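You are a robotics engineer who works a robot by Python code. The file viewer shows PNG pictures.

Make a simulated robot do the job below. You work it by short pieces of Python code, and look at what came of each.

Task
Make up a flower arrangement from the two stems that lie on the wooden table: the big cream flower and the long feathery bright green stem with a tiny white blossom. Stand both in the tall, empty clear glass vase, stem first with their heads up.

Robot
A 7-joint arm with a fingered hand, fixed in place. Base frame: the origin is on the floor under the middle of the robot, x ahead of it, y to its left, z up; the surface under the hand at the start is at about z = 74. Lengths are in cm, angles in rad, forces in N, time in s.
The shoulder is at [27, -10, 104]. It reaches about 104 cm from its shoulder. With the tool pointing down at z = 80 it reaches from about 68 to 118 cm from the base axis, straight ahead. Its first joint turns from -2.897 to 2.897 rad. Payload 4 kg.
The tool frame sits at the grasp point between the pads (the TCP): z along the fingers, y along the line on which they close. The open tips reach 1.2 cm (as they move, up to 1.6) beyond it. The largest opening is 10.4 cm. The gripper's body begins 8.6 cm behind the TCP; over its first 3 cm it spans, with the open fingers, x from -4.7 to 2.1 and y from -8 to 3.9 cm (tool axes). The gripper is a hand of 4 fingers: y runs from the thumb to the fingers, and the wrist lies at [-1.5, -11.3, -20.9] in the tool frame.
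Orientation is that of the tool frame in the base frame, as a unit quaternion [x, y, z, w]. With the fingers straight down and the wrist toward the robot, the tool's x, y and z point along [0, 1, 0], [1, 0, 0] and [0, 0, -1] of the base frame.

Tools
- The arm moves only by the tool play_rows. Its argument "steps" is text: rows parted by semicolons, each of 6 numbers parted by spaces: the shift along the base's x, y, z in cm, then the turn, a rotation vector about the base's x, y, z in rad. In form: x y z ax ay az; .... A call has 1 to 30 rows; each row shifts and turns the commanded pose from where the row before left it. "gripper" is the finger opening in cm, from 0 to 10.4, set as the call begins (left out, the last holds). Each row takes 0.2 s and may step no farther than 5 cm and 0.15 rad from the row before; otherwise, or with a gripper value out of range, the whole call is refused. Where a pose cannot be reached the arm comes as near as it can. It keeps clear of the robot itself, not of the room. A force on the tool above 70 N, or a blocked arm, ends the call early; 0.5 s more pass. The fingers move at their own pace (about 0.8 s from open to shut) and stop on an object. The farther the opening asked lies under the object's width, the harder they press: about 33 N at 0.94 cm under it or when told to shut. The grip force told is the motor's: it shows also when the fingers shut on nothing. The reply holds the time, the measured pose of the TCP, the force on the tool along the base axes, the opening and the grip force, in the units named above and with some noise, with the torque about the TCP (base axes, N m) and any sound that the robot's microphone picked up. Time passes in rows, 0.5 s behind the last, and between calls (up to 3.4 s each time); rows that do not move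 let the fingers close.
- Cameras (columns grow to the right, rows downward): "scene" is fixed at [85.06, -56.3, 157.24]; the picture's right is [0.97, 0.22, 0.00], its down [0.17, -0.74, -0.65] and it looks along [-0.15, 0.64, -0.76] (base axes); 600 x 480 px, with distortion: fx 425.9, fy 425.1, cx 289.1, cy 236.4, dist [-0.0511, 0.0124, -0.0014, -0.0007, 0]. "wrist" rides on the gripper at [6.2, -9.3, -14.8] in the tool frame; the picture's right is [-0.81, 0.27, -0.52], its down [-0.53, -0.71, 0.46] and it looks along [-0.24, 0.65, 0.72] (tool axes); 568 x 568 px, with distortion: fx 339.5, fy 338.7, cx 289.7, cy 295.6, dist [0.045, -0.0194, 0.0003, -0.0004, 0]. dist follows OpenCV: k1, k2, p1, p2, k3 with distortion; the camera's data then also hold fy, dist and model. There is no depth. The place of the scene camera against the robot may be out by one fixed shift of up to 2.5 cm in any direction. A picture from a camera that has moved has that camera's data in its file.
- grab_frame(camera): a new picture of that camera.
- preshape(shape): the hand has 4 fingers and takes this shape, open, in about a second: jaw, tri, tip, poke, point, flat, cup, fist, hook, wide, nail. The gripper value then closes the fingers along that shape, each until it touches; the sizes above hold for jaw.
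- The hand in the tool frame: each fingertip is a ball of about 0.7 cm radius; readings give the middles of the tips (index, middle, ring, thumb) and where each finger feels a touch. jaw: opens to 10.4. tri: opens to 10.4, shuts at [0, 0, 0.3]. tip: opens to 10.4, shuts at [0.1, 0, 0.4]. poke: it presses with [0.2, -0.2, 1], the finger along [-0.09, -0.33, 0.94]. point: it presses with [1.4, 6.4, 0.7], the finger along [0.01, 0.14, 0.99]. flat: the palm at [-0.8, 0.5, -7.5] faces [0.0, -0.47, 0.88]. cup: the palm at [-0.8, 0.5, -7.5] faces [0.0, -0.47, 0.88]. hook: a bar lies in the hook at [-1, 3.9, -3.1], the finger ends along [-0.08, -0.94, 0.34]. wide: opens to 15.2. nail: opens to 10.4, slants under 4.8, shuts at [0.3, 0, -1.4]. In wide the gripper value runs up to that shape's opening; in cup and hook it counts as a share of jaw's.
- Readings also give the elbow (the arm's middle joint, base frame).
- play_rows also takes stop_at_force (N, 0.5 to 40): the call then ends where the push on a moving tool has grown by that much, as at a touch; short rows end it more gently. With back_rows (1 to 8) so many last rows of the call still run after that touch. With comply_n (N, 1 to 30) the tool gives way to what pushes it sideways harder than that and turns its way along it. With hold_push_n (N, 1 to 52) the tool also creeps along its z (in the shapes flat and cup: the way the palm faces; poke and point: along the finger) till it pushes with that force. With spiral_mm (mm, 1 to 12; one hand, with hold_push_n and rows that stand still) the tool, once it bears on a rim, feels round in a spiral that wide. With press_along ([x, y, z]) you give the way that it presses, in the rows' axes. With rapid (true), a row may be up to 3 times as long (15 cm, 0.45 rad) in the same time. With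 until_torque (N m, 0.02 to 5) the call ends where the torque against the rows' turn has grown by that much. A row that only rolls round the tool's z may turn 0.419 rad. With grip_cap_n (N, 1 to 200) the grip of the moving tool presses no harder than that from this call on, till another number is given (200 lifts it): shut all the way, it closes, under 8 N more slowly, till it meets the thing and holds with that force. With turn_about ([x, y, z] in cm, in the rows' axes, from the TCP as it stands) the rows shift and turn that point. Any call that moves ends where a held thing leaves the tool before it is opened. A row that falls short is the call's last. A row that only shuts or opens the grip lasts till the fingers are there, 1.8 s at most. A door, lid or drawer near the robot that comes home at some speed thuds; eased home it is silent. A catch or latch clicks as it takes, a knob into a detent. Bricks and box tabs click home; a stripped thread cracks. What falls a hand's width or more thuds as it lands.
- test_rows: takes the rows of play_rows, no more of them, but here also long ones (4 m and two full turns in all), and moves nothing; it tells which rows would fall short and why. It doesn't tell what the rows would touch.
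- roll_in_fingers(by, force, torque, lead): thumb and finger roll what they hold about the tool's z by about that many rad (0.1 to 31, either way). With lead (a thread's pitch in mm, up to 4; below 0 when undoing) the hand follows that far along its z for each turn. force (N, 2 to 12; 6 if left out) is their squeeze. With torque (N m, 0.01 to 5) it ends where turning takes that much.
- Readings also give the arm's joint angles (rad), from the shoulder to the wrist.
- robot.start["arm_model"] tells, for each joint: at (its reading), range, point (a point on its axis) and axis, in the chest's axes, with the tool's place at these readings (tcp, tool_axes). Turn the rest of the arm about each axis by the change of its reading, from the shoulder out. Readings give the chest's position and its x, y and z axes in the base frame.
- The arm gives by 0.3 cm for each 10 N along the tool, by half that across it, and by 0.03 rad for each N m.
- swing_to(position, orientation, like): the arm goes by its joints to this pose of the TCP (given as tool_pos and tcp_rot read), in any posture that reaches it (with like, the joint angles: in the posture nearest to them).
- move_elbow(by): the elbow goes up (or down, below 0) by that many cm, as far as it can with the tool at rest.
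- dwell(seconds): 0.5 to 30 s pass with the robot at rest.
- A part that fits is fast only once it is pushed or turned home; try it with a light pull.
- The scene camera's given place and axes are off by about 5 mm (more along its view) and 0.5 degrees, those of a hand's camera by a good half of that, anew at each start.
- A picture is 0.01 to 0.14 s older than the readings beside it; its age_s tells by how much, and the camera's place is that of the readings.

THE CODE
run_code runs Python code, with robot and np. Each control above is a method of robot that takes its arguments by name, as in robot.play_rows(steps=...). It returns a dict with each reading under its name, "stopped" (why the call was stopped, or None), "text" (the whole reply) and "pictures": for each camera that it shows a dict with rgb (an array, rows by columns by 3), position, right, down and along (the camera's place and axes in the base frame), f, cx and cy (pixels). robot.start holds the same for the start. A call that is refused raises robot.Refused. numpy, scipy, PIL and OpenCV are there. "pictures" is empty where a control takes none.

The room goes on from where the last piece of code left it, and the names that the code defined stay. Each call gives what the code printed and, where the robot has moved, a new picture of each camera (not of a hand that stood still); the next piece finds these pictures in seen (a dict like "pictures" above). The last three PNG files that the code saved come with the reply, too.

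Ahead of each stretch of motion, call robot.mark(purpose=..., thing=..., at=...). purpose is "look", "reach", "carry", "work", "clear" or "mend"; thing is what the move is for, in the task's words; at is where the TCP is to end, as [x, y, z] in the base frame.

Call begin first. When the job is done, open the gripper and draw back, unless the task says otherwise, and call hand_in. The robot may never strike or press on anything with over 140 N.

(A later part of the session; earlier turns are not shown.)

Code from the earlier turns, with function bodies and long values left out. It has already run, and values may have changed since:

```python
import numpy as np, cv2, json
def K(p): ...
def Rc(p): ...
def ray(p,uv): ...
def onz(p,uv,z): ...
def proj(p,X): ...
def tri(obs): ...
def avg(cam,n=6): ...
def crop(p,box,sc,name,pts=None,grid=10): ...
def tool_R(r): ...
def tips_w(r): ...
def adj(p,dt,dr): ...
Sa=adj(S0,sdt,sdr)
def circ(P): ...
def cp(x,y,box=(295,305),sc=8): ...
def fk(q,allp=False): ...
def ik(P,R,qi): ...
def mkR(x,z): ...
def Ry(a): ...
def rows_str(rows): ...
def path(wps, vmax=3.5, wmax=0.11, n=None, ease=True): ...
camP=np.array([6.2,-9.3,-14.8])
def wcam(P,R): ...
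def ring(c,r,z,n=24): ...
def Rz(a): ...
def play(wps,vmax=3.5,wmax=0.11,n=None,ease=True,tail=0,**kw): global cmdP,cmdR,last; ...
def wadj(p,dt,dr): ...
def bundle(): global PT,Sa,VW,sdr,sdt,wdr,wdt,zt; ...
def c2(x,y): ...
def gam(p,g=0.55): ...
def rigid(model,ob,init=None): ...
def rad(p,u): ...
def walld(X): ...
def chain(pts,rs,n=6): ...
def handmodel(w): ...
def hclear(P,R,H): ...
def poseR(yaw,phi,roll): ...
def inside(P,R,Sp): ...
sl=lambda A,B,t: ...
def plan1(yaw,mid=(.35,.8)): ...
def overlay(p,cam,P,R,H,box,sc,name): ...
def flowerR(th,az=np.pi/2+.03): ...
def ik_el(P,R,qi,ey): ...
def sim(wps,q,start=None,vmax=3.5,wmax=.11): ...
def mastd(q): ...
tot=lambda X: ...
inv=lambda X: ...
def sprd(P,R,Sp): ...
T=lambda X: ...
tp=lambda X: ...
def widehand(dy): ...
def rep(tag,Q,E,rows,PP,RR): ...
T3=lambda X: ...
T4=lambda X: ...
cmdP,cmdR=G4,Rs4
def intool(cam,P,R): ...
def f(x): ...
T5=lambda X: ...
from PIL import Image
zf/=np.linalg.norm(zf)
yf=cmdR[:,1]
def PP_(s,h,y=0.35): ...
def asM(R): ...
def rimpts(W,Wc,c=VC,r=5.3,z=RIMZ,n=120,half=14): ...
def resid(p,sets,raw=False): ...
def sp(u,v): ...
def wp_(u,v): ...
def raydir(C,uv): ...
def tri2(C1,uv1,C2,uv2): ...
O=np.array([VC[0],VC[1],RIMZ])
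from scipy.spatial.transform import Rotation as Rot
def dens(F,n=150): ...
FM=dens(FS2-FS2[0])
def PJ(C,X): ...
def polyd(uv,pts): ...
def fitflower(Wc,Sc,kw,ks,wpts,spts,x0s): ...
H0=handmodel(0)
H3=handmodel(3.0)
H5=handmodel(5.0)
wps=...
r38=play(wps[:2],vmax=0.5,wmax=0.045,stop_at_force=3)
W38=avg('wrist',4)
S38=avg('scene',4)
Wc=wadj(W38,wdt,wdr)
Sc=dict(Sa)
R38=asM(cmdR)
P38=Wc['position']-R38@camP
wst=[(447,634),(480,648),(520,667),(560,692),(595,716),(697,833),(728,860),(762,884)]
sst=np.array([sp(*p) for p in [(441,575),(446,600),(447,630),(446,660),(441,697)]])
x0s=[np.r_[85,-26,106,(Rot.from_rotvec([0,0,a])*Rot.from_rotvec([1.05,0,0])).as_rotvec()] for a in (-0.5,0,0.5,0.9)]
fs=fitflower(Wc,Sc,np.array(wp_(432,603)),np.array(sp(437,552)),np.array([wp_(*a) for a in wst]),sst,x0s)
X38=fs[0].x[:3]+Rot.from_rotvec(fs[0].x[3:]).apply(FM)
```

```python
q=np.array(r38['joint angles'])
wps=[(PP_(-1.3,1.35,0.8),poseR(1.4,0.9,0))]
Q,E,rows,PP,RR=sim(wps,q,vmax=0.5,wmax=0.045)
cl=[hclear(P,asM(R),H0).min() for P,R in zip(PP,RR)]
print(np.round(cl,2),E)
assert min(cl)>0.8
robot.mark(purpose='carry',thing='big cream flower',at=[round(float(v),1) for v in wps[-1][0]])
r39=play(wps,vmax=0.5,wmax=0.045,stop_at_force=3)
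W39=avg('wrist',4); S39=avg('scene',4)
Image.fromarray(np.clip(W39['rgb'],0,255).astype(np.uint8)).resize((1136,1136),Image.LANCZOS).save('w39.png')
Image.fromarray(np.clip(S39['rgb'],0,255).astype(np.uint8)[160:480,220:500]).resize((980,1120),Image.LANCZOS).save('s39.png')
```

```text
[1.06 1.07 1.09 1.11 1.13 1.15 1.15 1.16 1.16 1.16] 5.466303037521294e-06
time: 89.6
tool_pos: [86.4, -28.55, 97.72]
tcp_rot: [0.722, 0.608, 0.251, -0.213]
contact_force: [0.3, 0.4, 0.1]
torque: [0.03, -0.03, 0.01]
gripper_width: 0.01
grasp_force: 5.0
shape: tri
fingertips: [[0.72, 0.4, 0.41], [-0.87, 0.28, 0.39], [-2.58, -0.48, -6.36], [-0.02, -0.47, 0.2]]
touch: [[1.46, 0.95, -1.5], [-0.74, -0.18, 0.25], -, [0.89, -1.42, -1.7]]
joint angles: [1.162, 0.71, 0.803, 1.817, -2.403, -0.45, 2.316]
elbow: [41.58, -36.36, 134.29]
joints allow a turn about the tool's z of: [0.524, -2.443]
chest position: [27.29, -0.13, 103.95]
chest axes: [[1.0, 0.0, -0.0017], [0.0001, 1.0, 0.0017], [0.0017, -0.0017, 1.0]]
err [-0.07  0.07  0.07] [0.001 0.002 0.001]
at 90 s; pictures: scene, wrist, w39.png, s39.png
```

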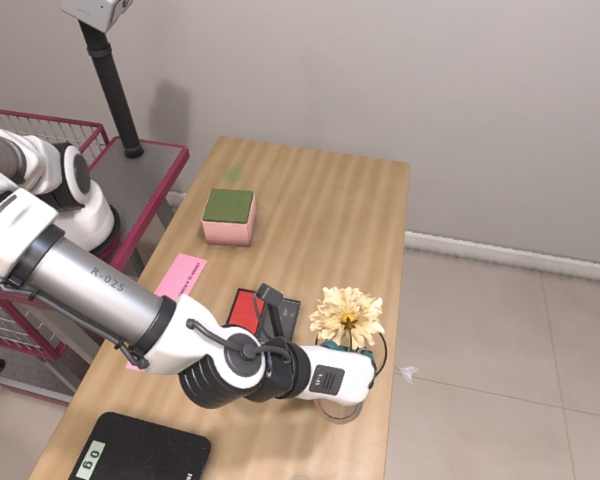

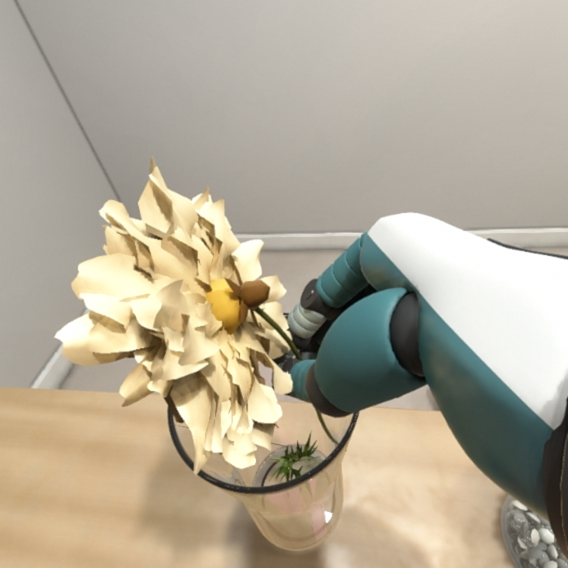

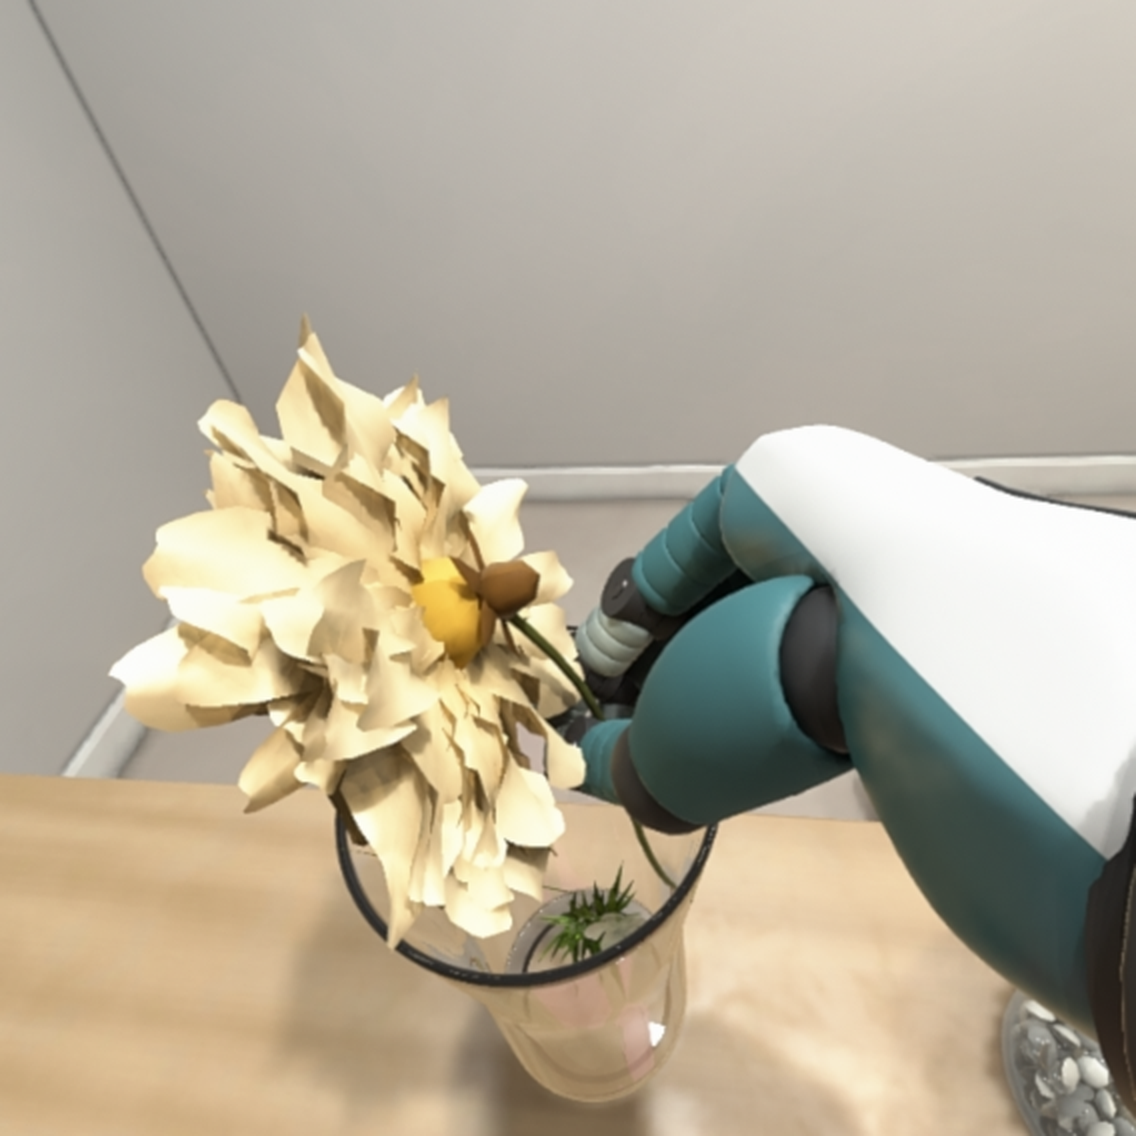

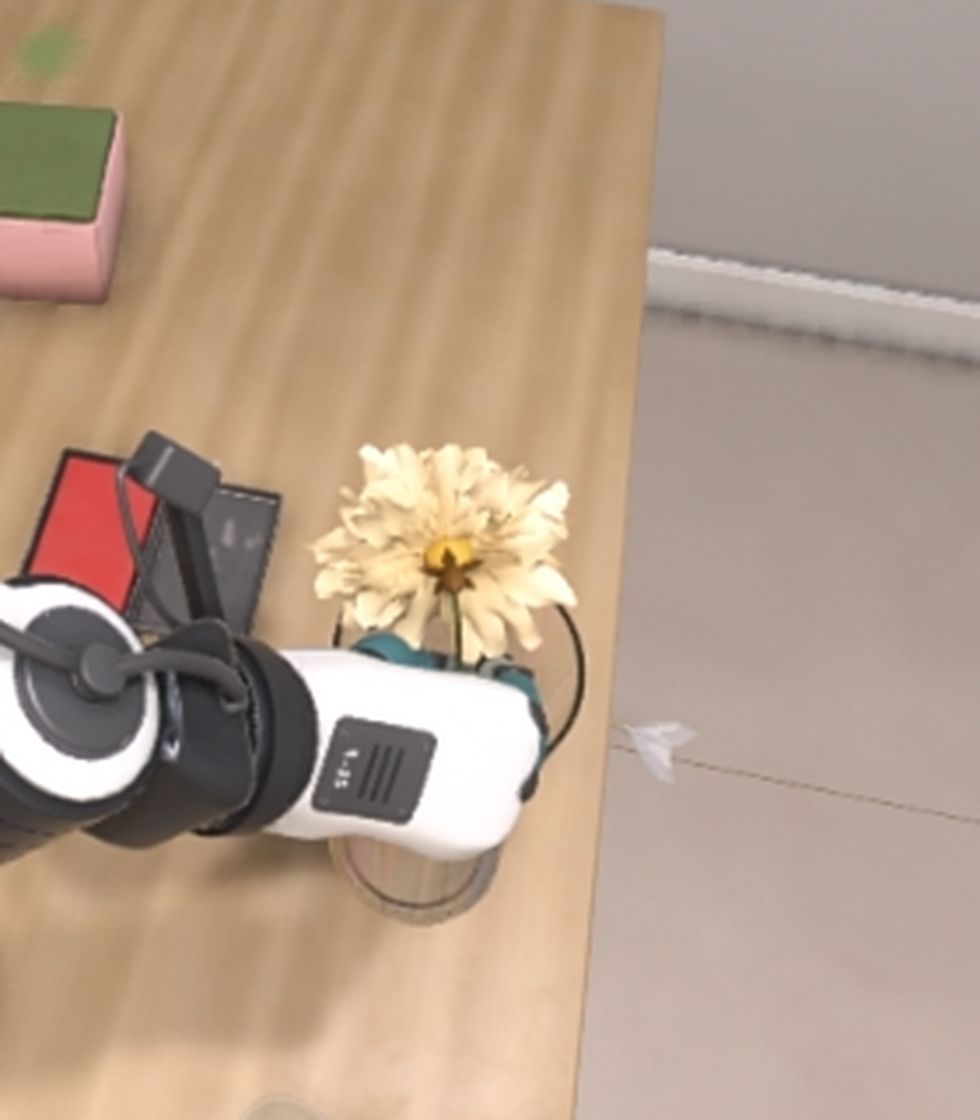

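```python
Wc=wadj(W39,wdt,wdr); Sc=dict(Sa); Sc['rgb']=S39['rgb']
for nm,a,b in [('knob',(510,585),(453,578)),('yellow',(455,610),(448,553))]:
    X,e=tri2(Wc,wp_(*a),Sc,sp(*b)); print(nm,round(e,2),'rel',(X-O).round(2))
print(round(hclear(cmdP,asM(cmdR),H3).min(),2))
robot.mark(purpose='clear',thing='big cream flower',at=[round(float(v),1) for v in PP_(-9,10,0.8)])
r40=robot.play_rows(steps='0 0 0 0 0 0;0 0 0 0 0 0;0 0 0 0 0 0',gripper=2.8)
print(r40['text'])
W40=avg('wrist',4); S40=avg('scene',4)
Image.fromarray(np.clip(W40['rgb'],0,255).astype(np.uint8)).resize((1136,1136),Image.LANCZOS).save('w40.png')
Image.fromarray(np.clip(S40['rgb'],0,255).astype(np.uint8)[160:480,220:500]).resize((980,1120),Image.LANCZOS).save('s40.png')
```

```text
knob 0.14 rel [-0.79 -1.04  8.64]
yellow 0.31 rel [-1.14 -0.02  8.33]
0.71
time: 91.1
tool_pos: [86.39, -28.56, 97.71]
tcp_rot: [0.723, 0.607, 0.251, -0.214]
contact_force: [-0.5, 1.2, -0.5]
mean force: [-0.07, -0.07, -0.22]
torque: [0.03, -0.02, 0.01]
gripper_width: 2.93
grasp_force: 0.1
shape: tri
fingertips: [[0.81, 2.08, 0.41], [-0.79, 2.13, 0.46], [-2.53, -0.72, -5.43], [0.01, -2.19, 0.31]]
touch: [-, -, -, [0.39, -2.54, 1.22]]
joint angles: [1.161, 0.709, 0.801, 1.817, -2.407, -0.45, 2.318]
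elbow: [41.75, -36.41, 134.3]
joints allow a turn about the tool's z of: [0.524, -2.443]
chest position: [27.29, -0.14, 103.95]
chest axes: [[1.0, 0.0, -0.0017], [0.0, 1.0, 0.0018], [0.0017, -0.0018, 1.0]]
at 91 s; pictures: scene, wrist, w40.png, s40.png
```

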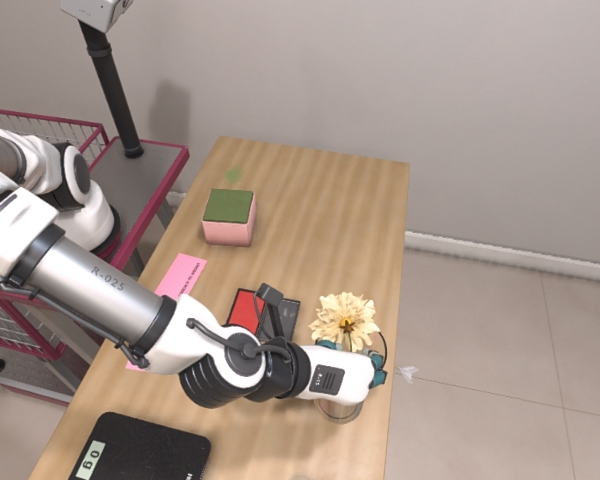

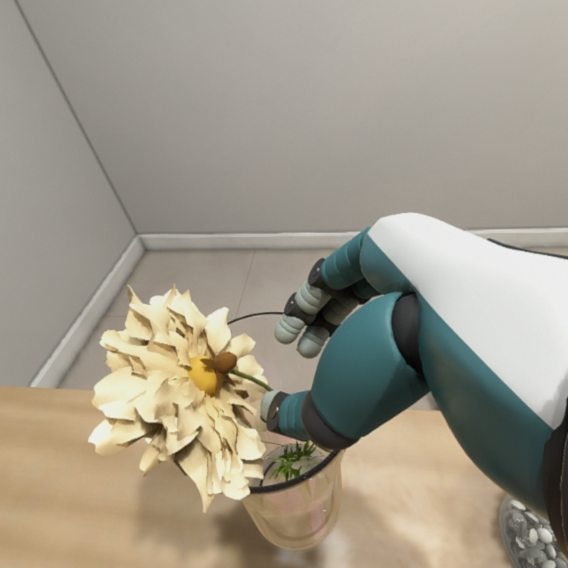

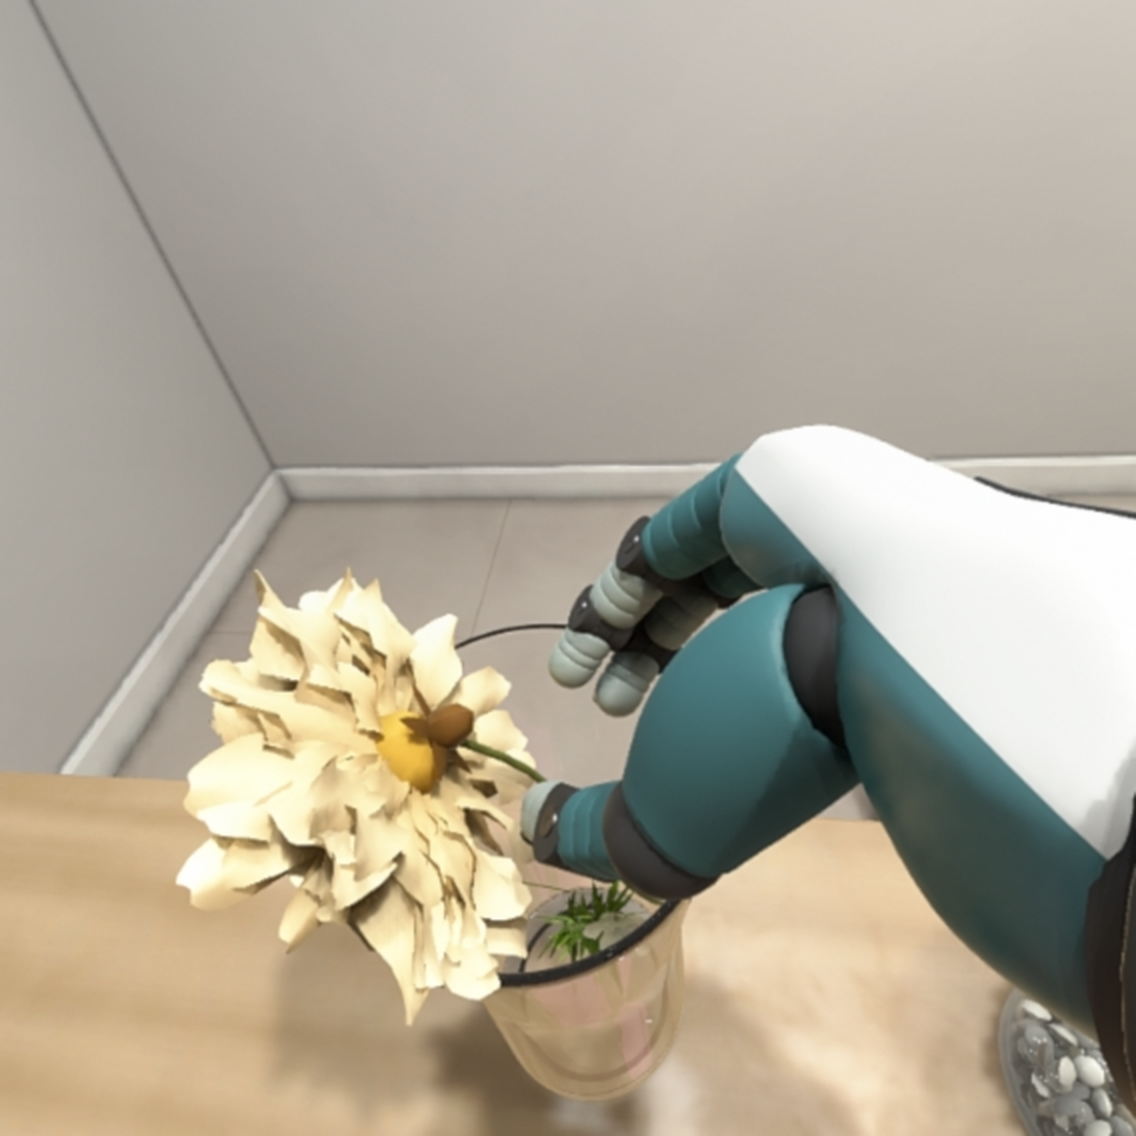

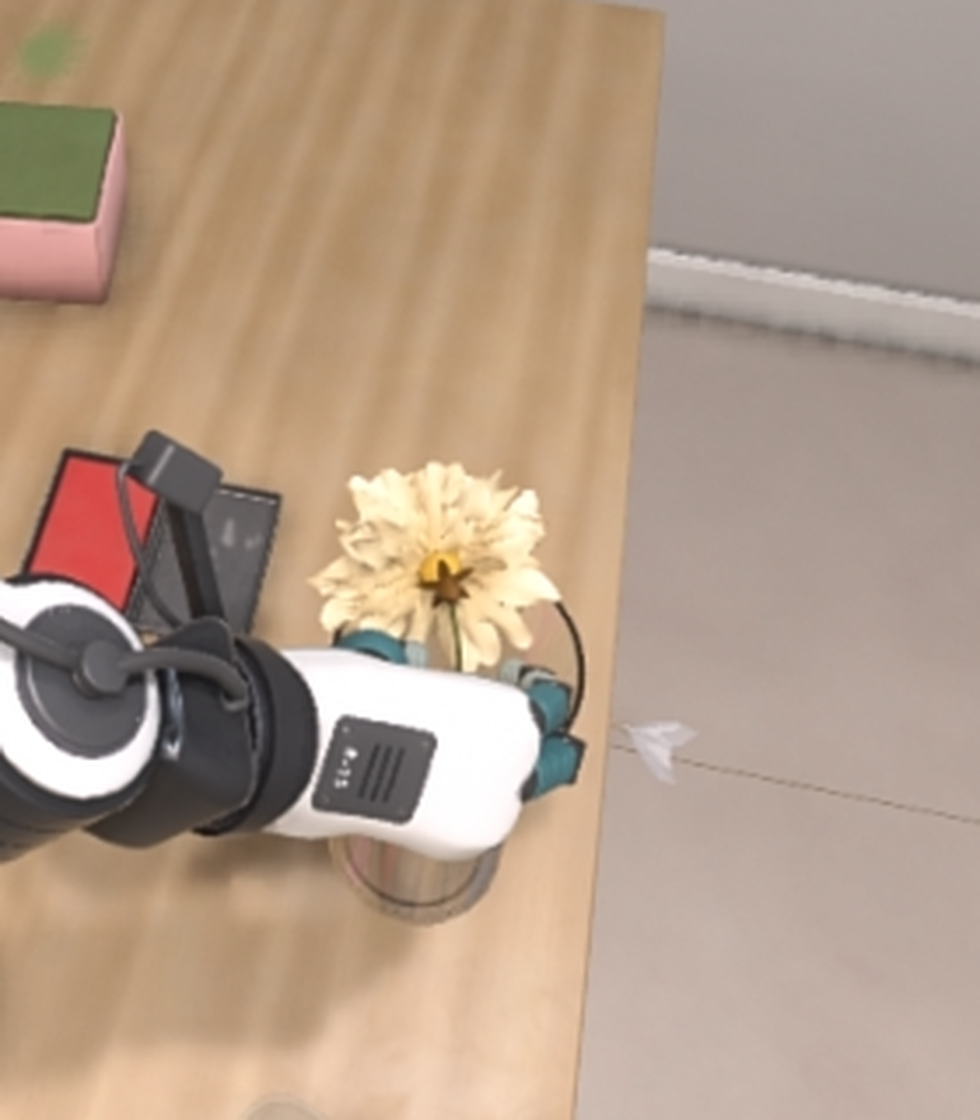

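```python
Wc=wadj(W40,wdt,wdr); Sc=dict(Sa); Sc['rgb']=S40['rgb']
for nm,a,b in [('knob',(451,724),(447,587)),('yellow',(412,750),(440,568))]:
    X,e=tri2(Wc,wp_(*a),Sc,sp(*b)); print(nm,round(e,2),'rel',(X-O).round(2))
R40=asM(cmdR); P40=np.array(r40['tool_pos'])
print('touch rel',(P40+R40@np.array([0.39,-2.54,1.22])-O).round(2))
q=np.array(r40['joint angles'])
wps=[(PP_(-2.7,2.4,0.7),poseR(1.4,0.9,0)),(PP_(-5.5,5.5,0.6),poseR(1.4,0.9,0)),(PP_(-9,10,0.5),poseR(1.4,0.9,0))]
Q,E,rows,PP,RR=sim(wps,q,vmax=0.8,wmax=0.045)
for P,R in zip(PP,RR):
    R=asM(R); rel=P-O
    print(np.round([rel@zf,rel@yf,rel[2]],2),round(hclear(P,R,H3).min(),2),round(hclear(P,R,H5).min(),2))
print(E,np.round(Q[-1],2))
```

```text
knob 0.09 rel [-0.84  1.18  4.01]
yellow 0.21 rel [-1.26  2.16  3.49]
touch rel [-1.83  0.12  0.7 ]
[-1.3   0.8   1.35] 0.71 0.2
[-1.52  0.78  1.5 ] 0.77 0.28
[-1.99  0.75  1.83] 0.9 0.45
[-2.59  0.71  2.31] 1.07 0.81
[-3.15  0.68  2.82] 1.39 1.3
[-3.68  0.66  3.37] 1.86 1.89
[-4.19  0.64  3.94] 2.43 2.52
[-4.69  0.62  4.53] 3.06 3.19
[-5.18  0.61  5.12] 3.73 3.87
[-5.67  0.59  5.7 ] 4.41 4.56
[-6.16  0.58  6.29] 5.11 5.26
[-6.64  0.56  6.89] 5.81 5.97
[-7.12  0.55  7.49] 6.53 6.69
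[-7.59  0.54  8.09] 7.26 7.42
[-8.05  0.52  8.7 ] 7.99 8.15
[-8.51  0.51  9.32] 8.74 8.89
[-8.84  0.5   9.78] 9.29 9.44
[-9.   0.5 10. ] 9.56 9.7
5.729665881652505e-06 [ 1.19  0.63  0.71  1.62 -2.5  -0.74  2.46]
at 91 s; pictures: none, as the robot has not moved
```

```python
r41=play(wps,vmax=0.9,wmax=0.045)
W41=avg('wrist',6); S41=avg('scene',6)
Image.fromarray(np.clip(W41['rgb'],0,255).astype(np.uint8)).resize((1136,1136),Image.LANCZOS).save('w41.png')
Image.fromarray(np.clip(S41['rgb'],0,255).astype(np.uint8)[160:480,220:500]).resize((980,1120),Image.LANCZOS).save('s41.png')
```

```text
time: 94.6
tool_pos: [84.58, -36.15, 106.33]
tcp_rot: [0.723, 0.607, 0.251, -0.214]
contact_force: [1.1, 0.0, 0.2]
torque: [0.0, 0.02, 0.0]
gripper_width: 2.93
grasp_force: 0.1
shape: tri
fingertips: [[0.81, 2.08, 0.41], [-0.79, 2.13, 0.46], [-2.53, -0.72, -5.43], [0.01, -2.19, 0.31]]
joint angles: [1.171, 0.595, 0.663, 1.63, -2.449, -0.759, 2.426]
elbow: [39.5, -33.3, 137.2]
joints allow a turn about the tool's z of: [0.524, -1.92]
chest position: [27.28, -0.14, 103.95]
chest axes: [[1.0, 0.0, -0.0017], [0.0, 1.0, 0.0018], [0.0017, -0.0018, 1.0]]
err [-0.28  0.    0.03] [ 0.002  0.004 -0.002]
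at 95 s; pictures: scene, wrist, w41.png, s41.png
```

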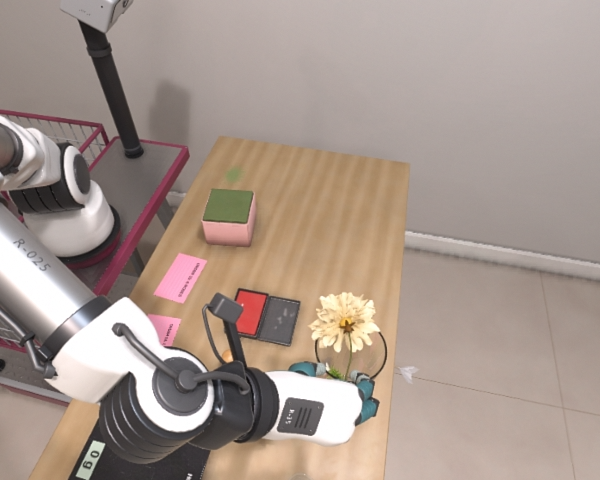

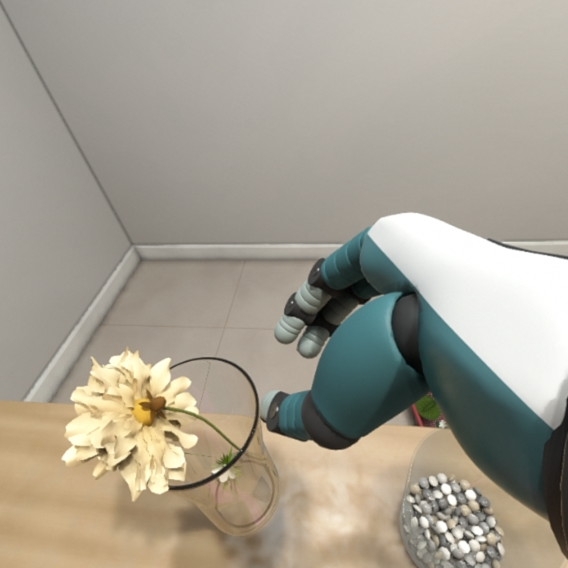

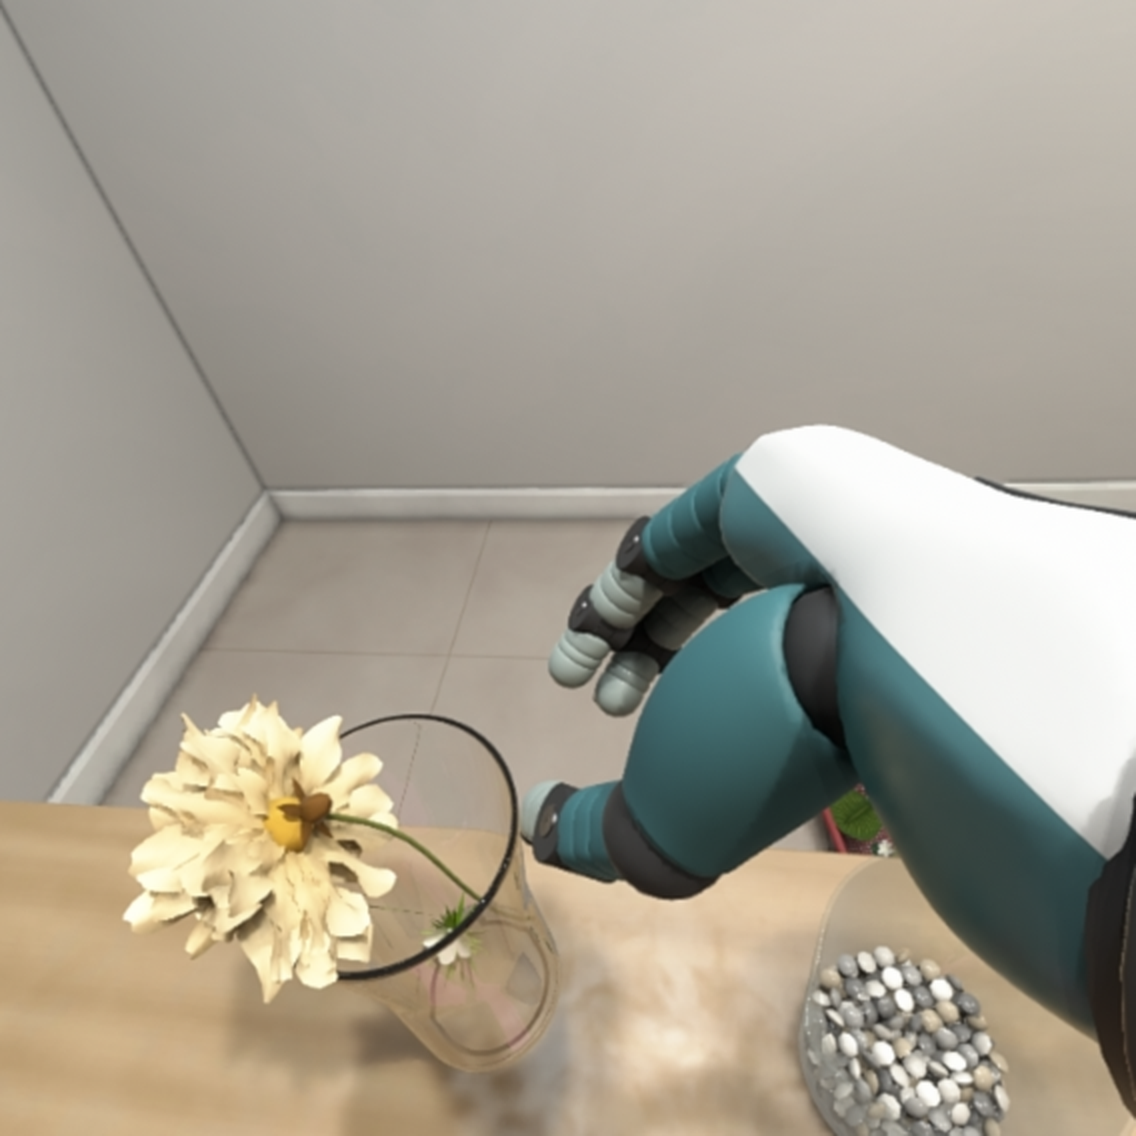

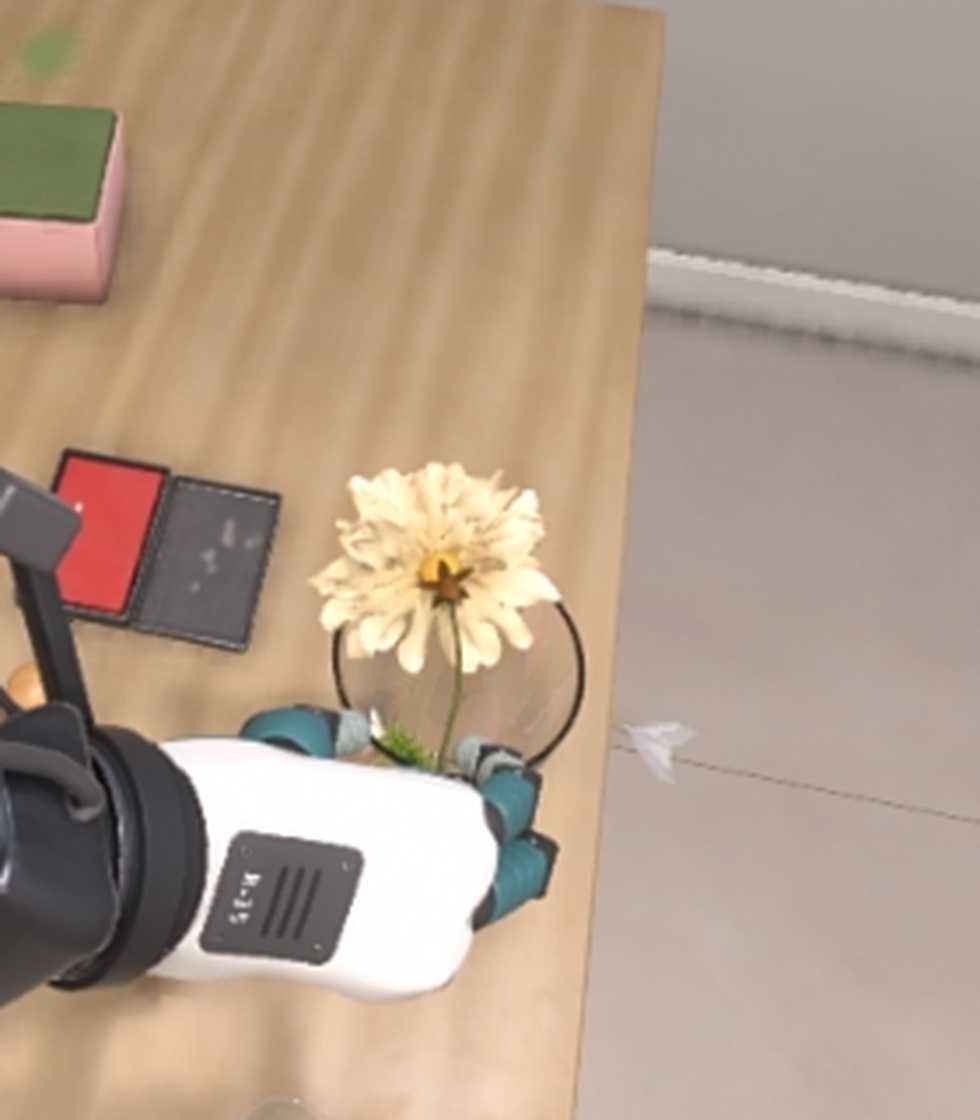

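```python
Wc=wadj(W41,wdt,wdr); Sc=dict(Sa); Sc['rgb']=S41['rgb']
for nm,a,b in [('knob',(316,806),(447,587)),('yellow',(290,823),(440,568)),('blossom',(450,948),(376,722))]:
    X,e=tri2(Wc,wp_(*a),Sc,sp(*b)); print(nm,round(e,2),'rel',(X-O).round(2))
wst=[(335,816),(365,822),(400,835),(430,856),(455,878),(477,898)]
sst=np.array([sp(*p) for p in [(454,610),(458,640),(459,675),(453,710),(445,745),(440,768)]])
x0s=[np.r_[85,-26,100,(Rot.from_rotvec([0,0,a])*Rot.from_rotvec([1.0,0,0])).as_rotvec()] for a in (0,0.5,0.9)]
fs=fitflower(Wc,Sc,np.array(wp_(316,806)),np.array(sp(447,587)),np.array([wp_(*a) for a in wst]),sst,x0s)
s_=fs[0];X41=s_.x[:3]+Rot.from_rotvec(s_.x[3:]).apply(FM)
d=X41[0]-X41[-1]
print(round(s_.cost,2),'foot rel',(X41[-1]-O).round(2),'tilt',np.degrees(np.arccos(d[2]/np.linalg.norm(d))).round(1))
Image.fromarray(np.clip(W41['rgb'],0,255).astype(np.uint8)[340:545,100:305]).resize((1230,1230),Image.LANCZOS).save('a.png')
q=np.array(r41['joint angles'])
wps=[(np.array([81,-38.5,109.5]),poseR(1.35,0.9,0)),(np.array([72,-39,111.5]),poseR(1.2,0.9,0))]
Q,E,rows,PP,RR=sim(wps,q,vmax=2.5,wmax=0.08)
print(len(rows),E,np.round(Q,2)); print(robot.test_rows(steps=rows_str(rows))['text'])
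```

```text
knob 0.13 rel [-0.8   1.27  3.76]
yellow 0.21 rel [-1.19  2.36  3.13]
blossom 0.65 rel [-2.99 -2.39 -3.75]
0.87 foot rel [  1.42  -3.64 -13.61] tilt 18.7
8 2.414165617216004e-05 [[ 1.16  0.61  0.66  1.62 -2.45 -0.76  2.43]
 [ 1.17  0.6   0.66  1.62 -2.45 -0.77  2.43]
 [ 1.2   0.57  0.66  1.62 -2.44 -0.79  2.44]
 [ 1.25  0.53  0.66  1.65 -2.43 -0.81  2.43]
 [ 1.29  0.49  0.67  1.7  -2.39 -0.81  2.41]
 [ 1.35  0.43  0.68  1.76 -2.35 -0.81  2.39]
 [ 1.41  0.37  0.68  1.82 -2.3  -0.81  2.36]
 [ 1.46  0.33  0.68  1.87 -2.26 -0.82  2.33]
 [ 1.48  0.31  0.68  1.9  -2.24 -0.82  2.31]]
every row is in reach
fingertips at the last pose, as now bent (base frame): [[74.2, -38.9, 111.7], [73.8, -40.1, 110.7], [69.3, -43.7, 114.2], [70.0, -38.0, 111.3]]
at 95 s; pictures: scene, wrist, a.png
```

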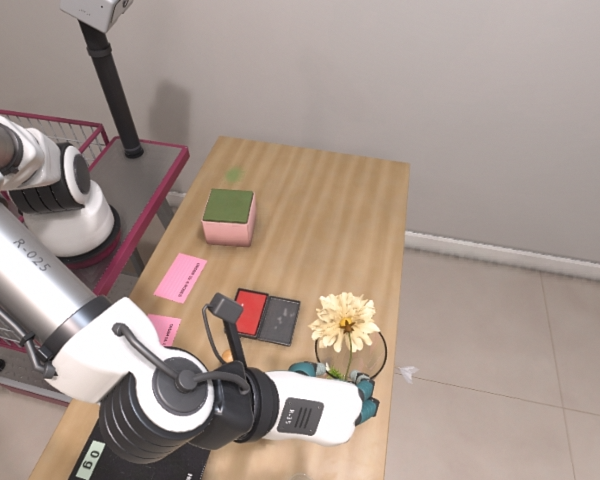

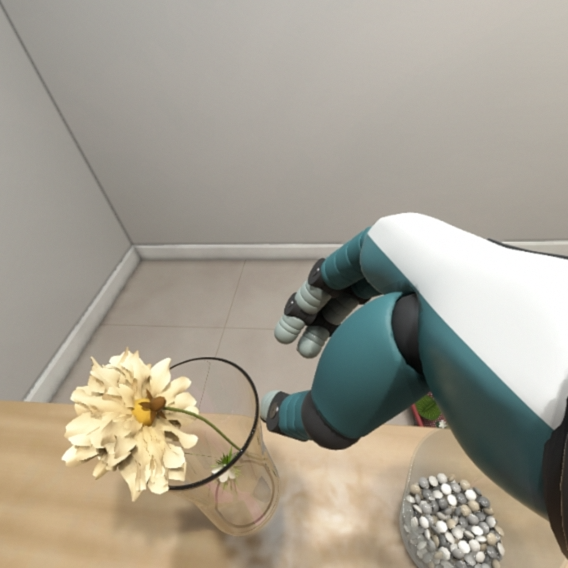

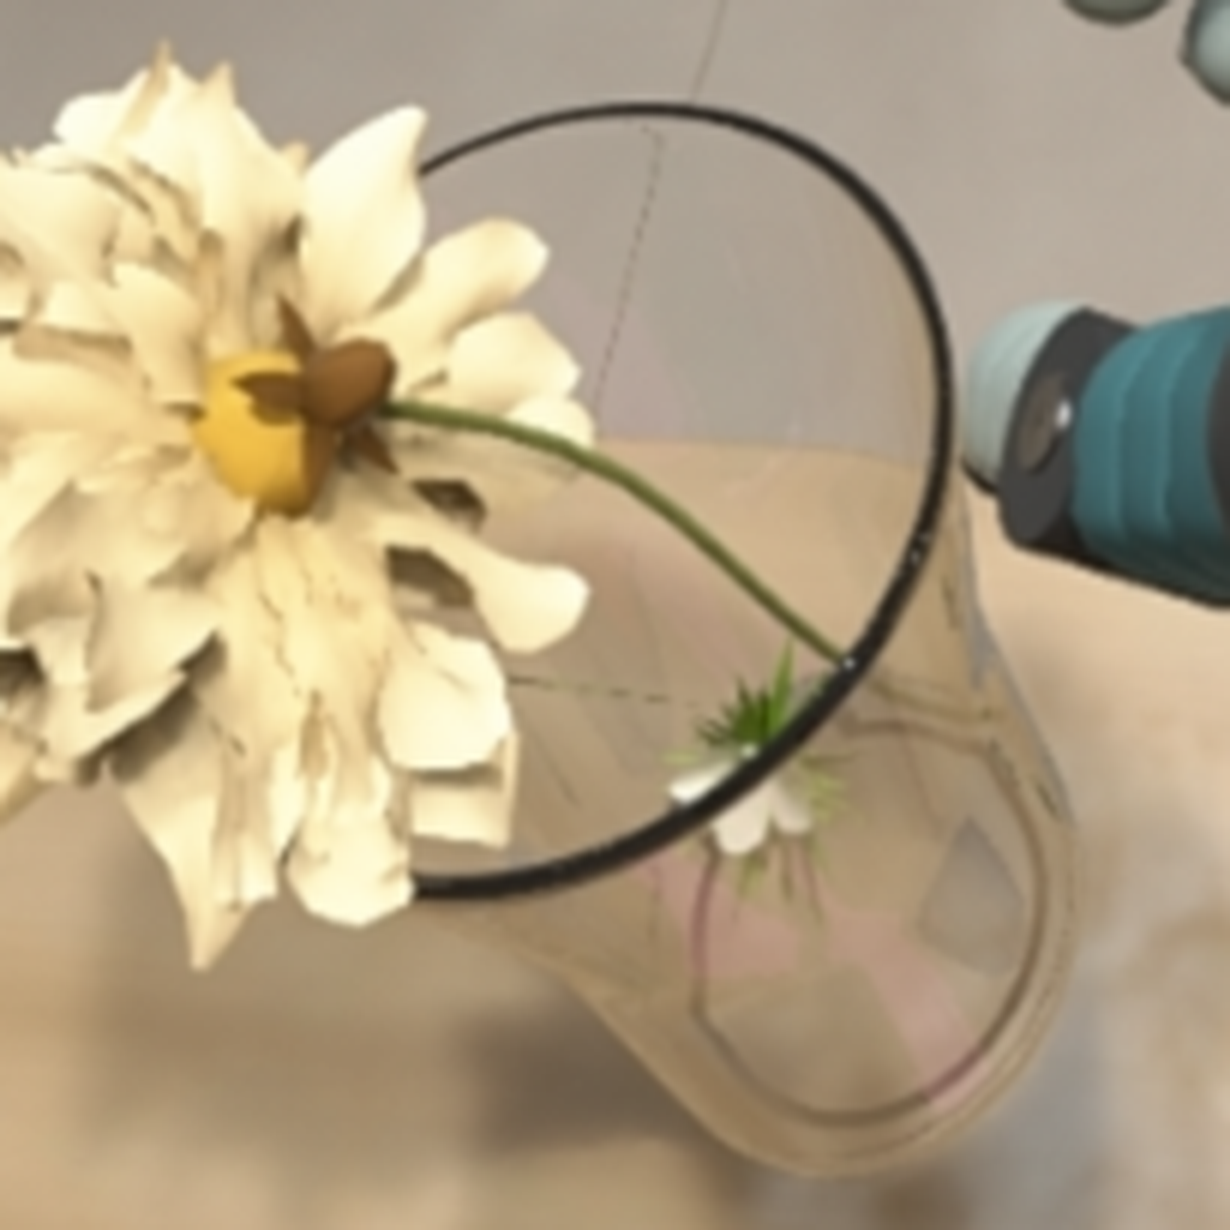

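```python
robot.mark(purpose='clear',thing='big cream flower',at=[72,-39,111.5])
r42=play(wps,vmax=2.5,wmax=0.08,gripper=10.4)
W42=avg('wrist',6); S42=avg('scene',6)
Image.fromarray(np.clip(W42['rgb'],0,255).astype(np.uint8)).resize((1136,1136),Image.LANCZOS).save('w42.png')
a=np.clip(robot.start['pictures']['scene']['rgb'],0,255).astype(np.uint8); b=np.clip(S42['rgb'],0,255).astype(np.uint8)
Image.fromarray(np.hstack([a[120:480,40:440],b[120:480,40:440]])).resize((1600,720),Image.LANCZOS).save('cmp.png')
Image.fromarray(b[270:450,280:420]).resize((840,1080),Image.LANCZOS).save('s42.png')
```

```text
time: 96.6
tool_pos: [71.99, -38.93, 111.32]
tcp_rot: [0.779, 0.534, 0.271, -0.186]
contact_force: [0.2, -0.3, 0.9]
torque: [0.0, -0.04, 0.01]
gripper_width: 10.29
grasp_force: 0.1
shape: tri
fingertips: [[0.92, 5.73, 0.33], [-0.77, 5.91, 0.37], [-2.53, -0.72, -5.43], [0.09, -6.01, 0.22]]
joint angles: [1.47, 0.297, 0.663, 1.904, -2.225, -0.834, 2.299]
elbow: [31.18, -25.08, 143.63]
joints allow a turn about the tool's z of: [0.524, -2.443]
chest position: [27.14, -0.14, 103.95]
chest axes: [[1.0, 0.0, -0.0015], [0.0, 1.0, 0.0017], [0.0015, -0.0017, 1.0]]
err [-0.01  0.07 -0.18] [-0.001  0.001  0.002]
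at 97 s; pictures: scene, wrist, w42.png, cmp.png, s42.png
```

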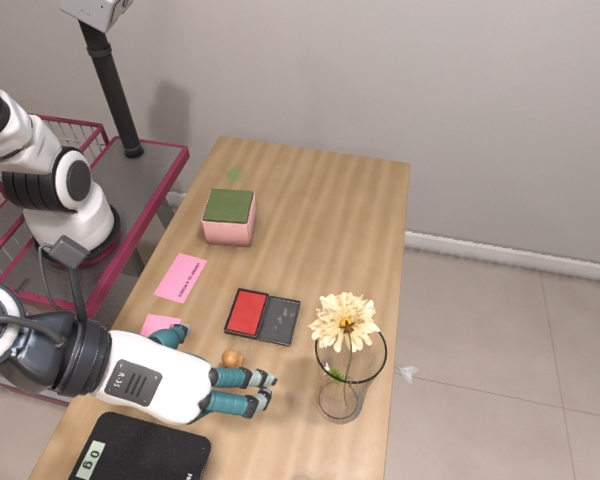

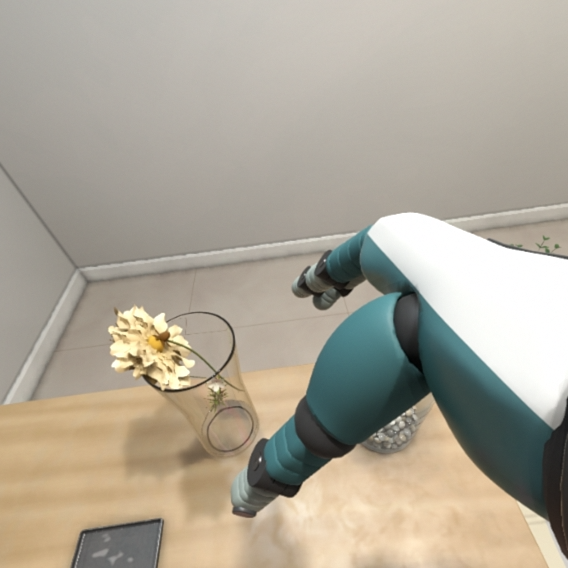

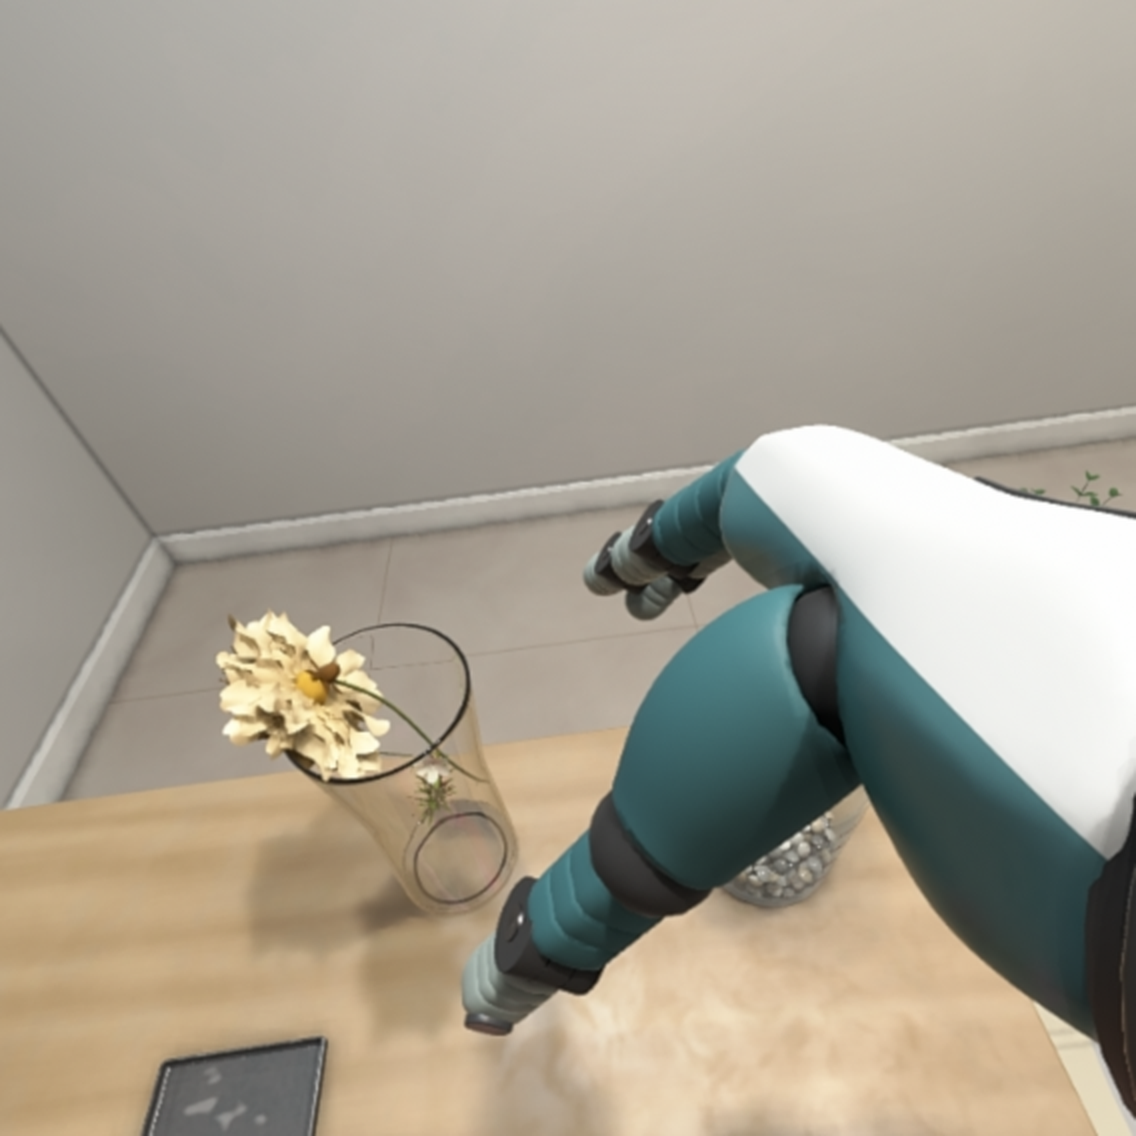

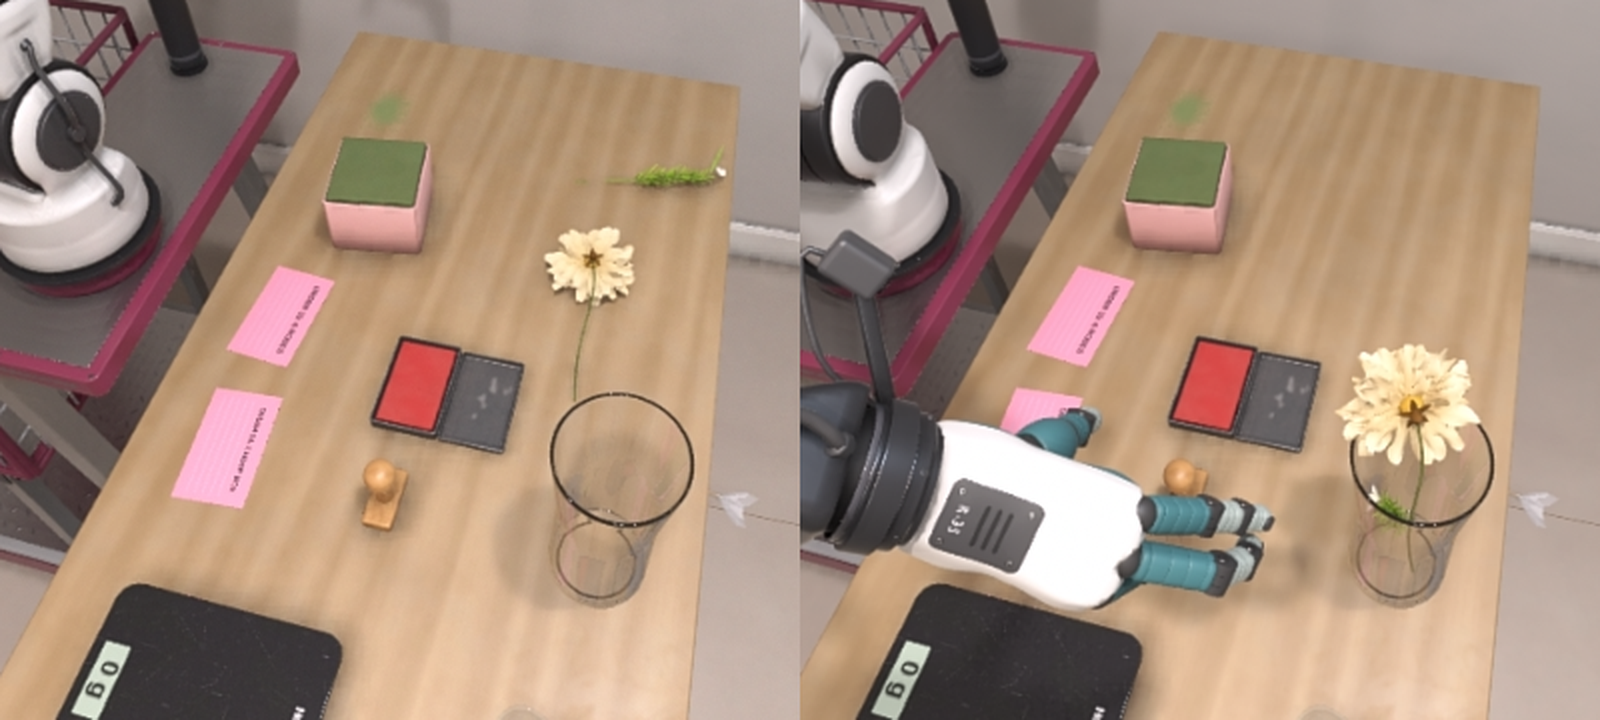

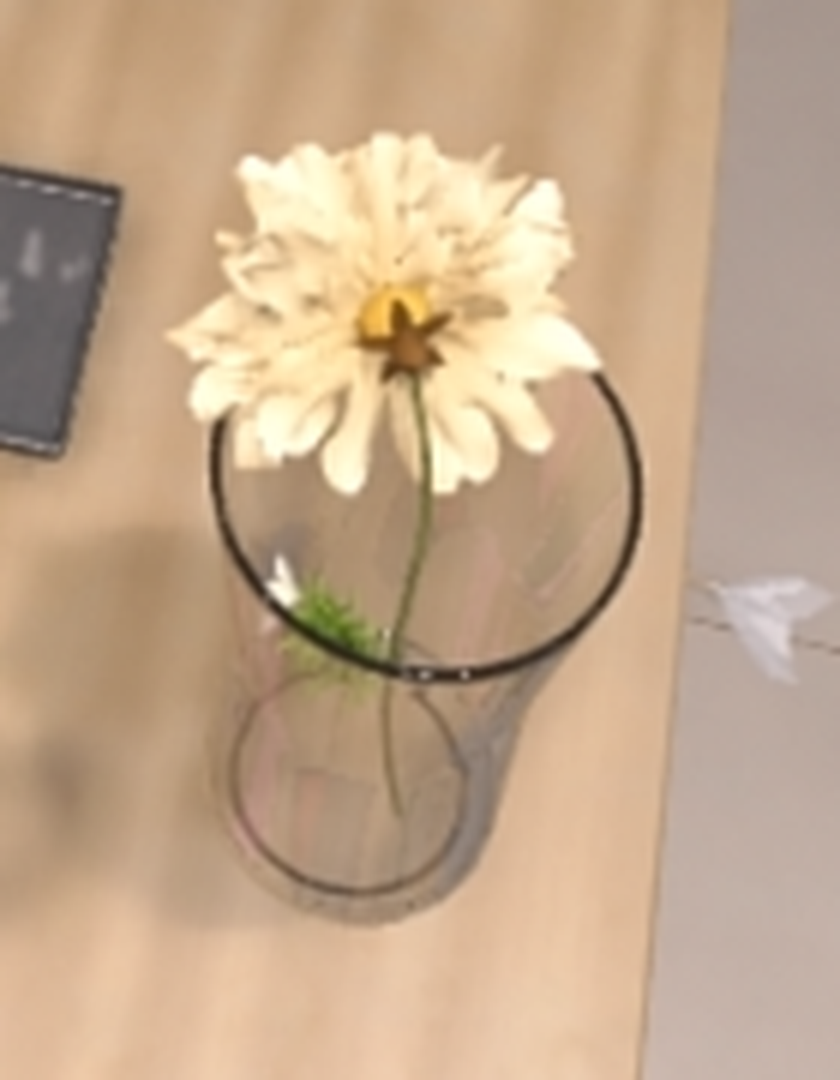

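Request:
hand_in()

```text
Handed in.
```

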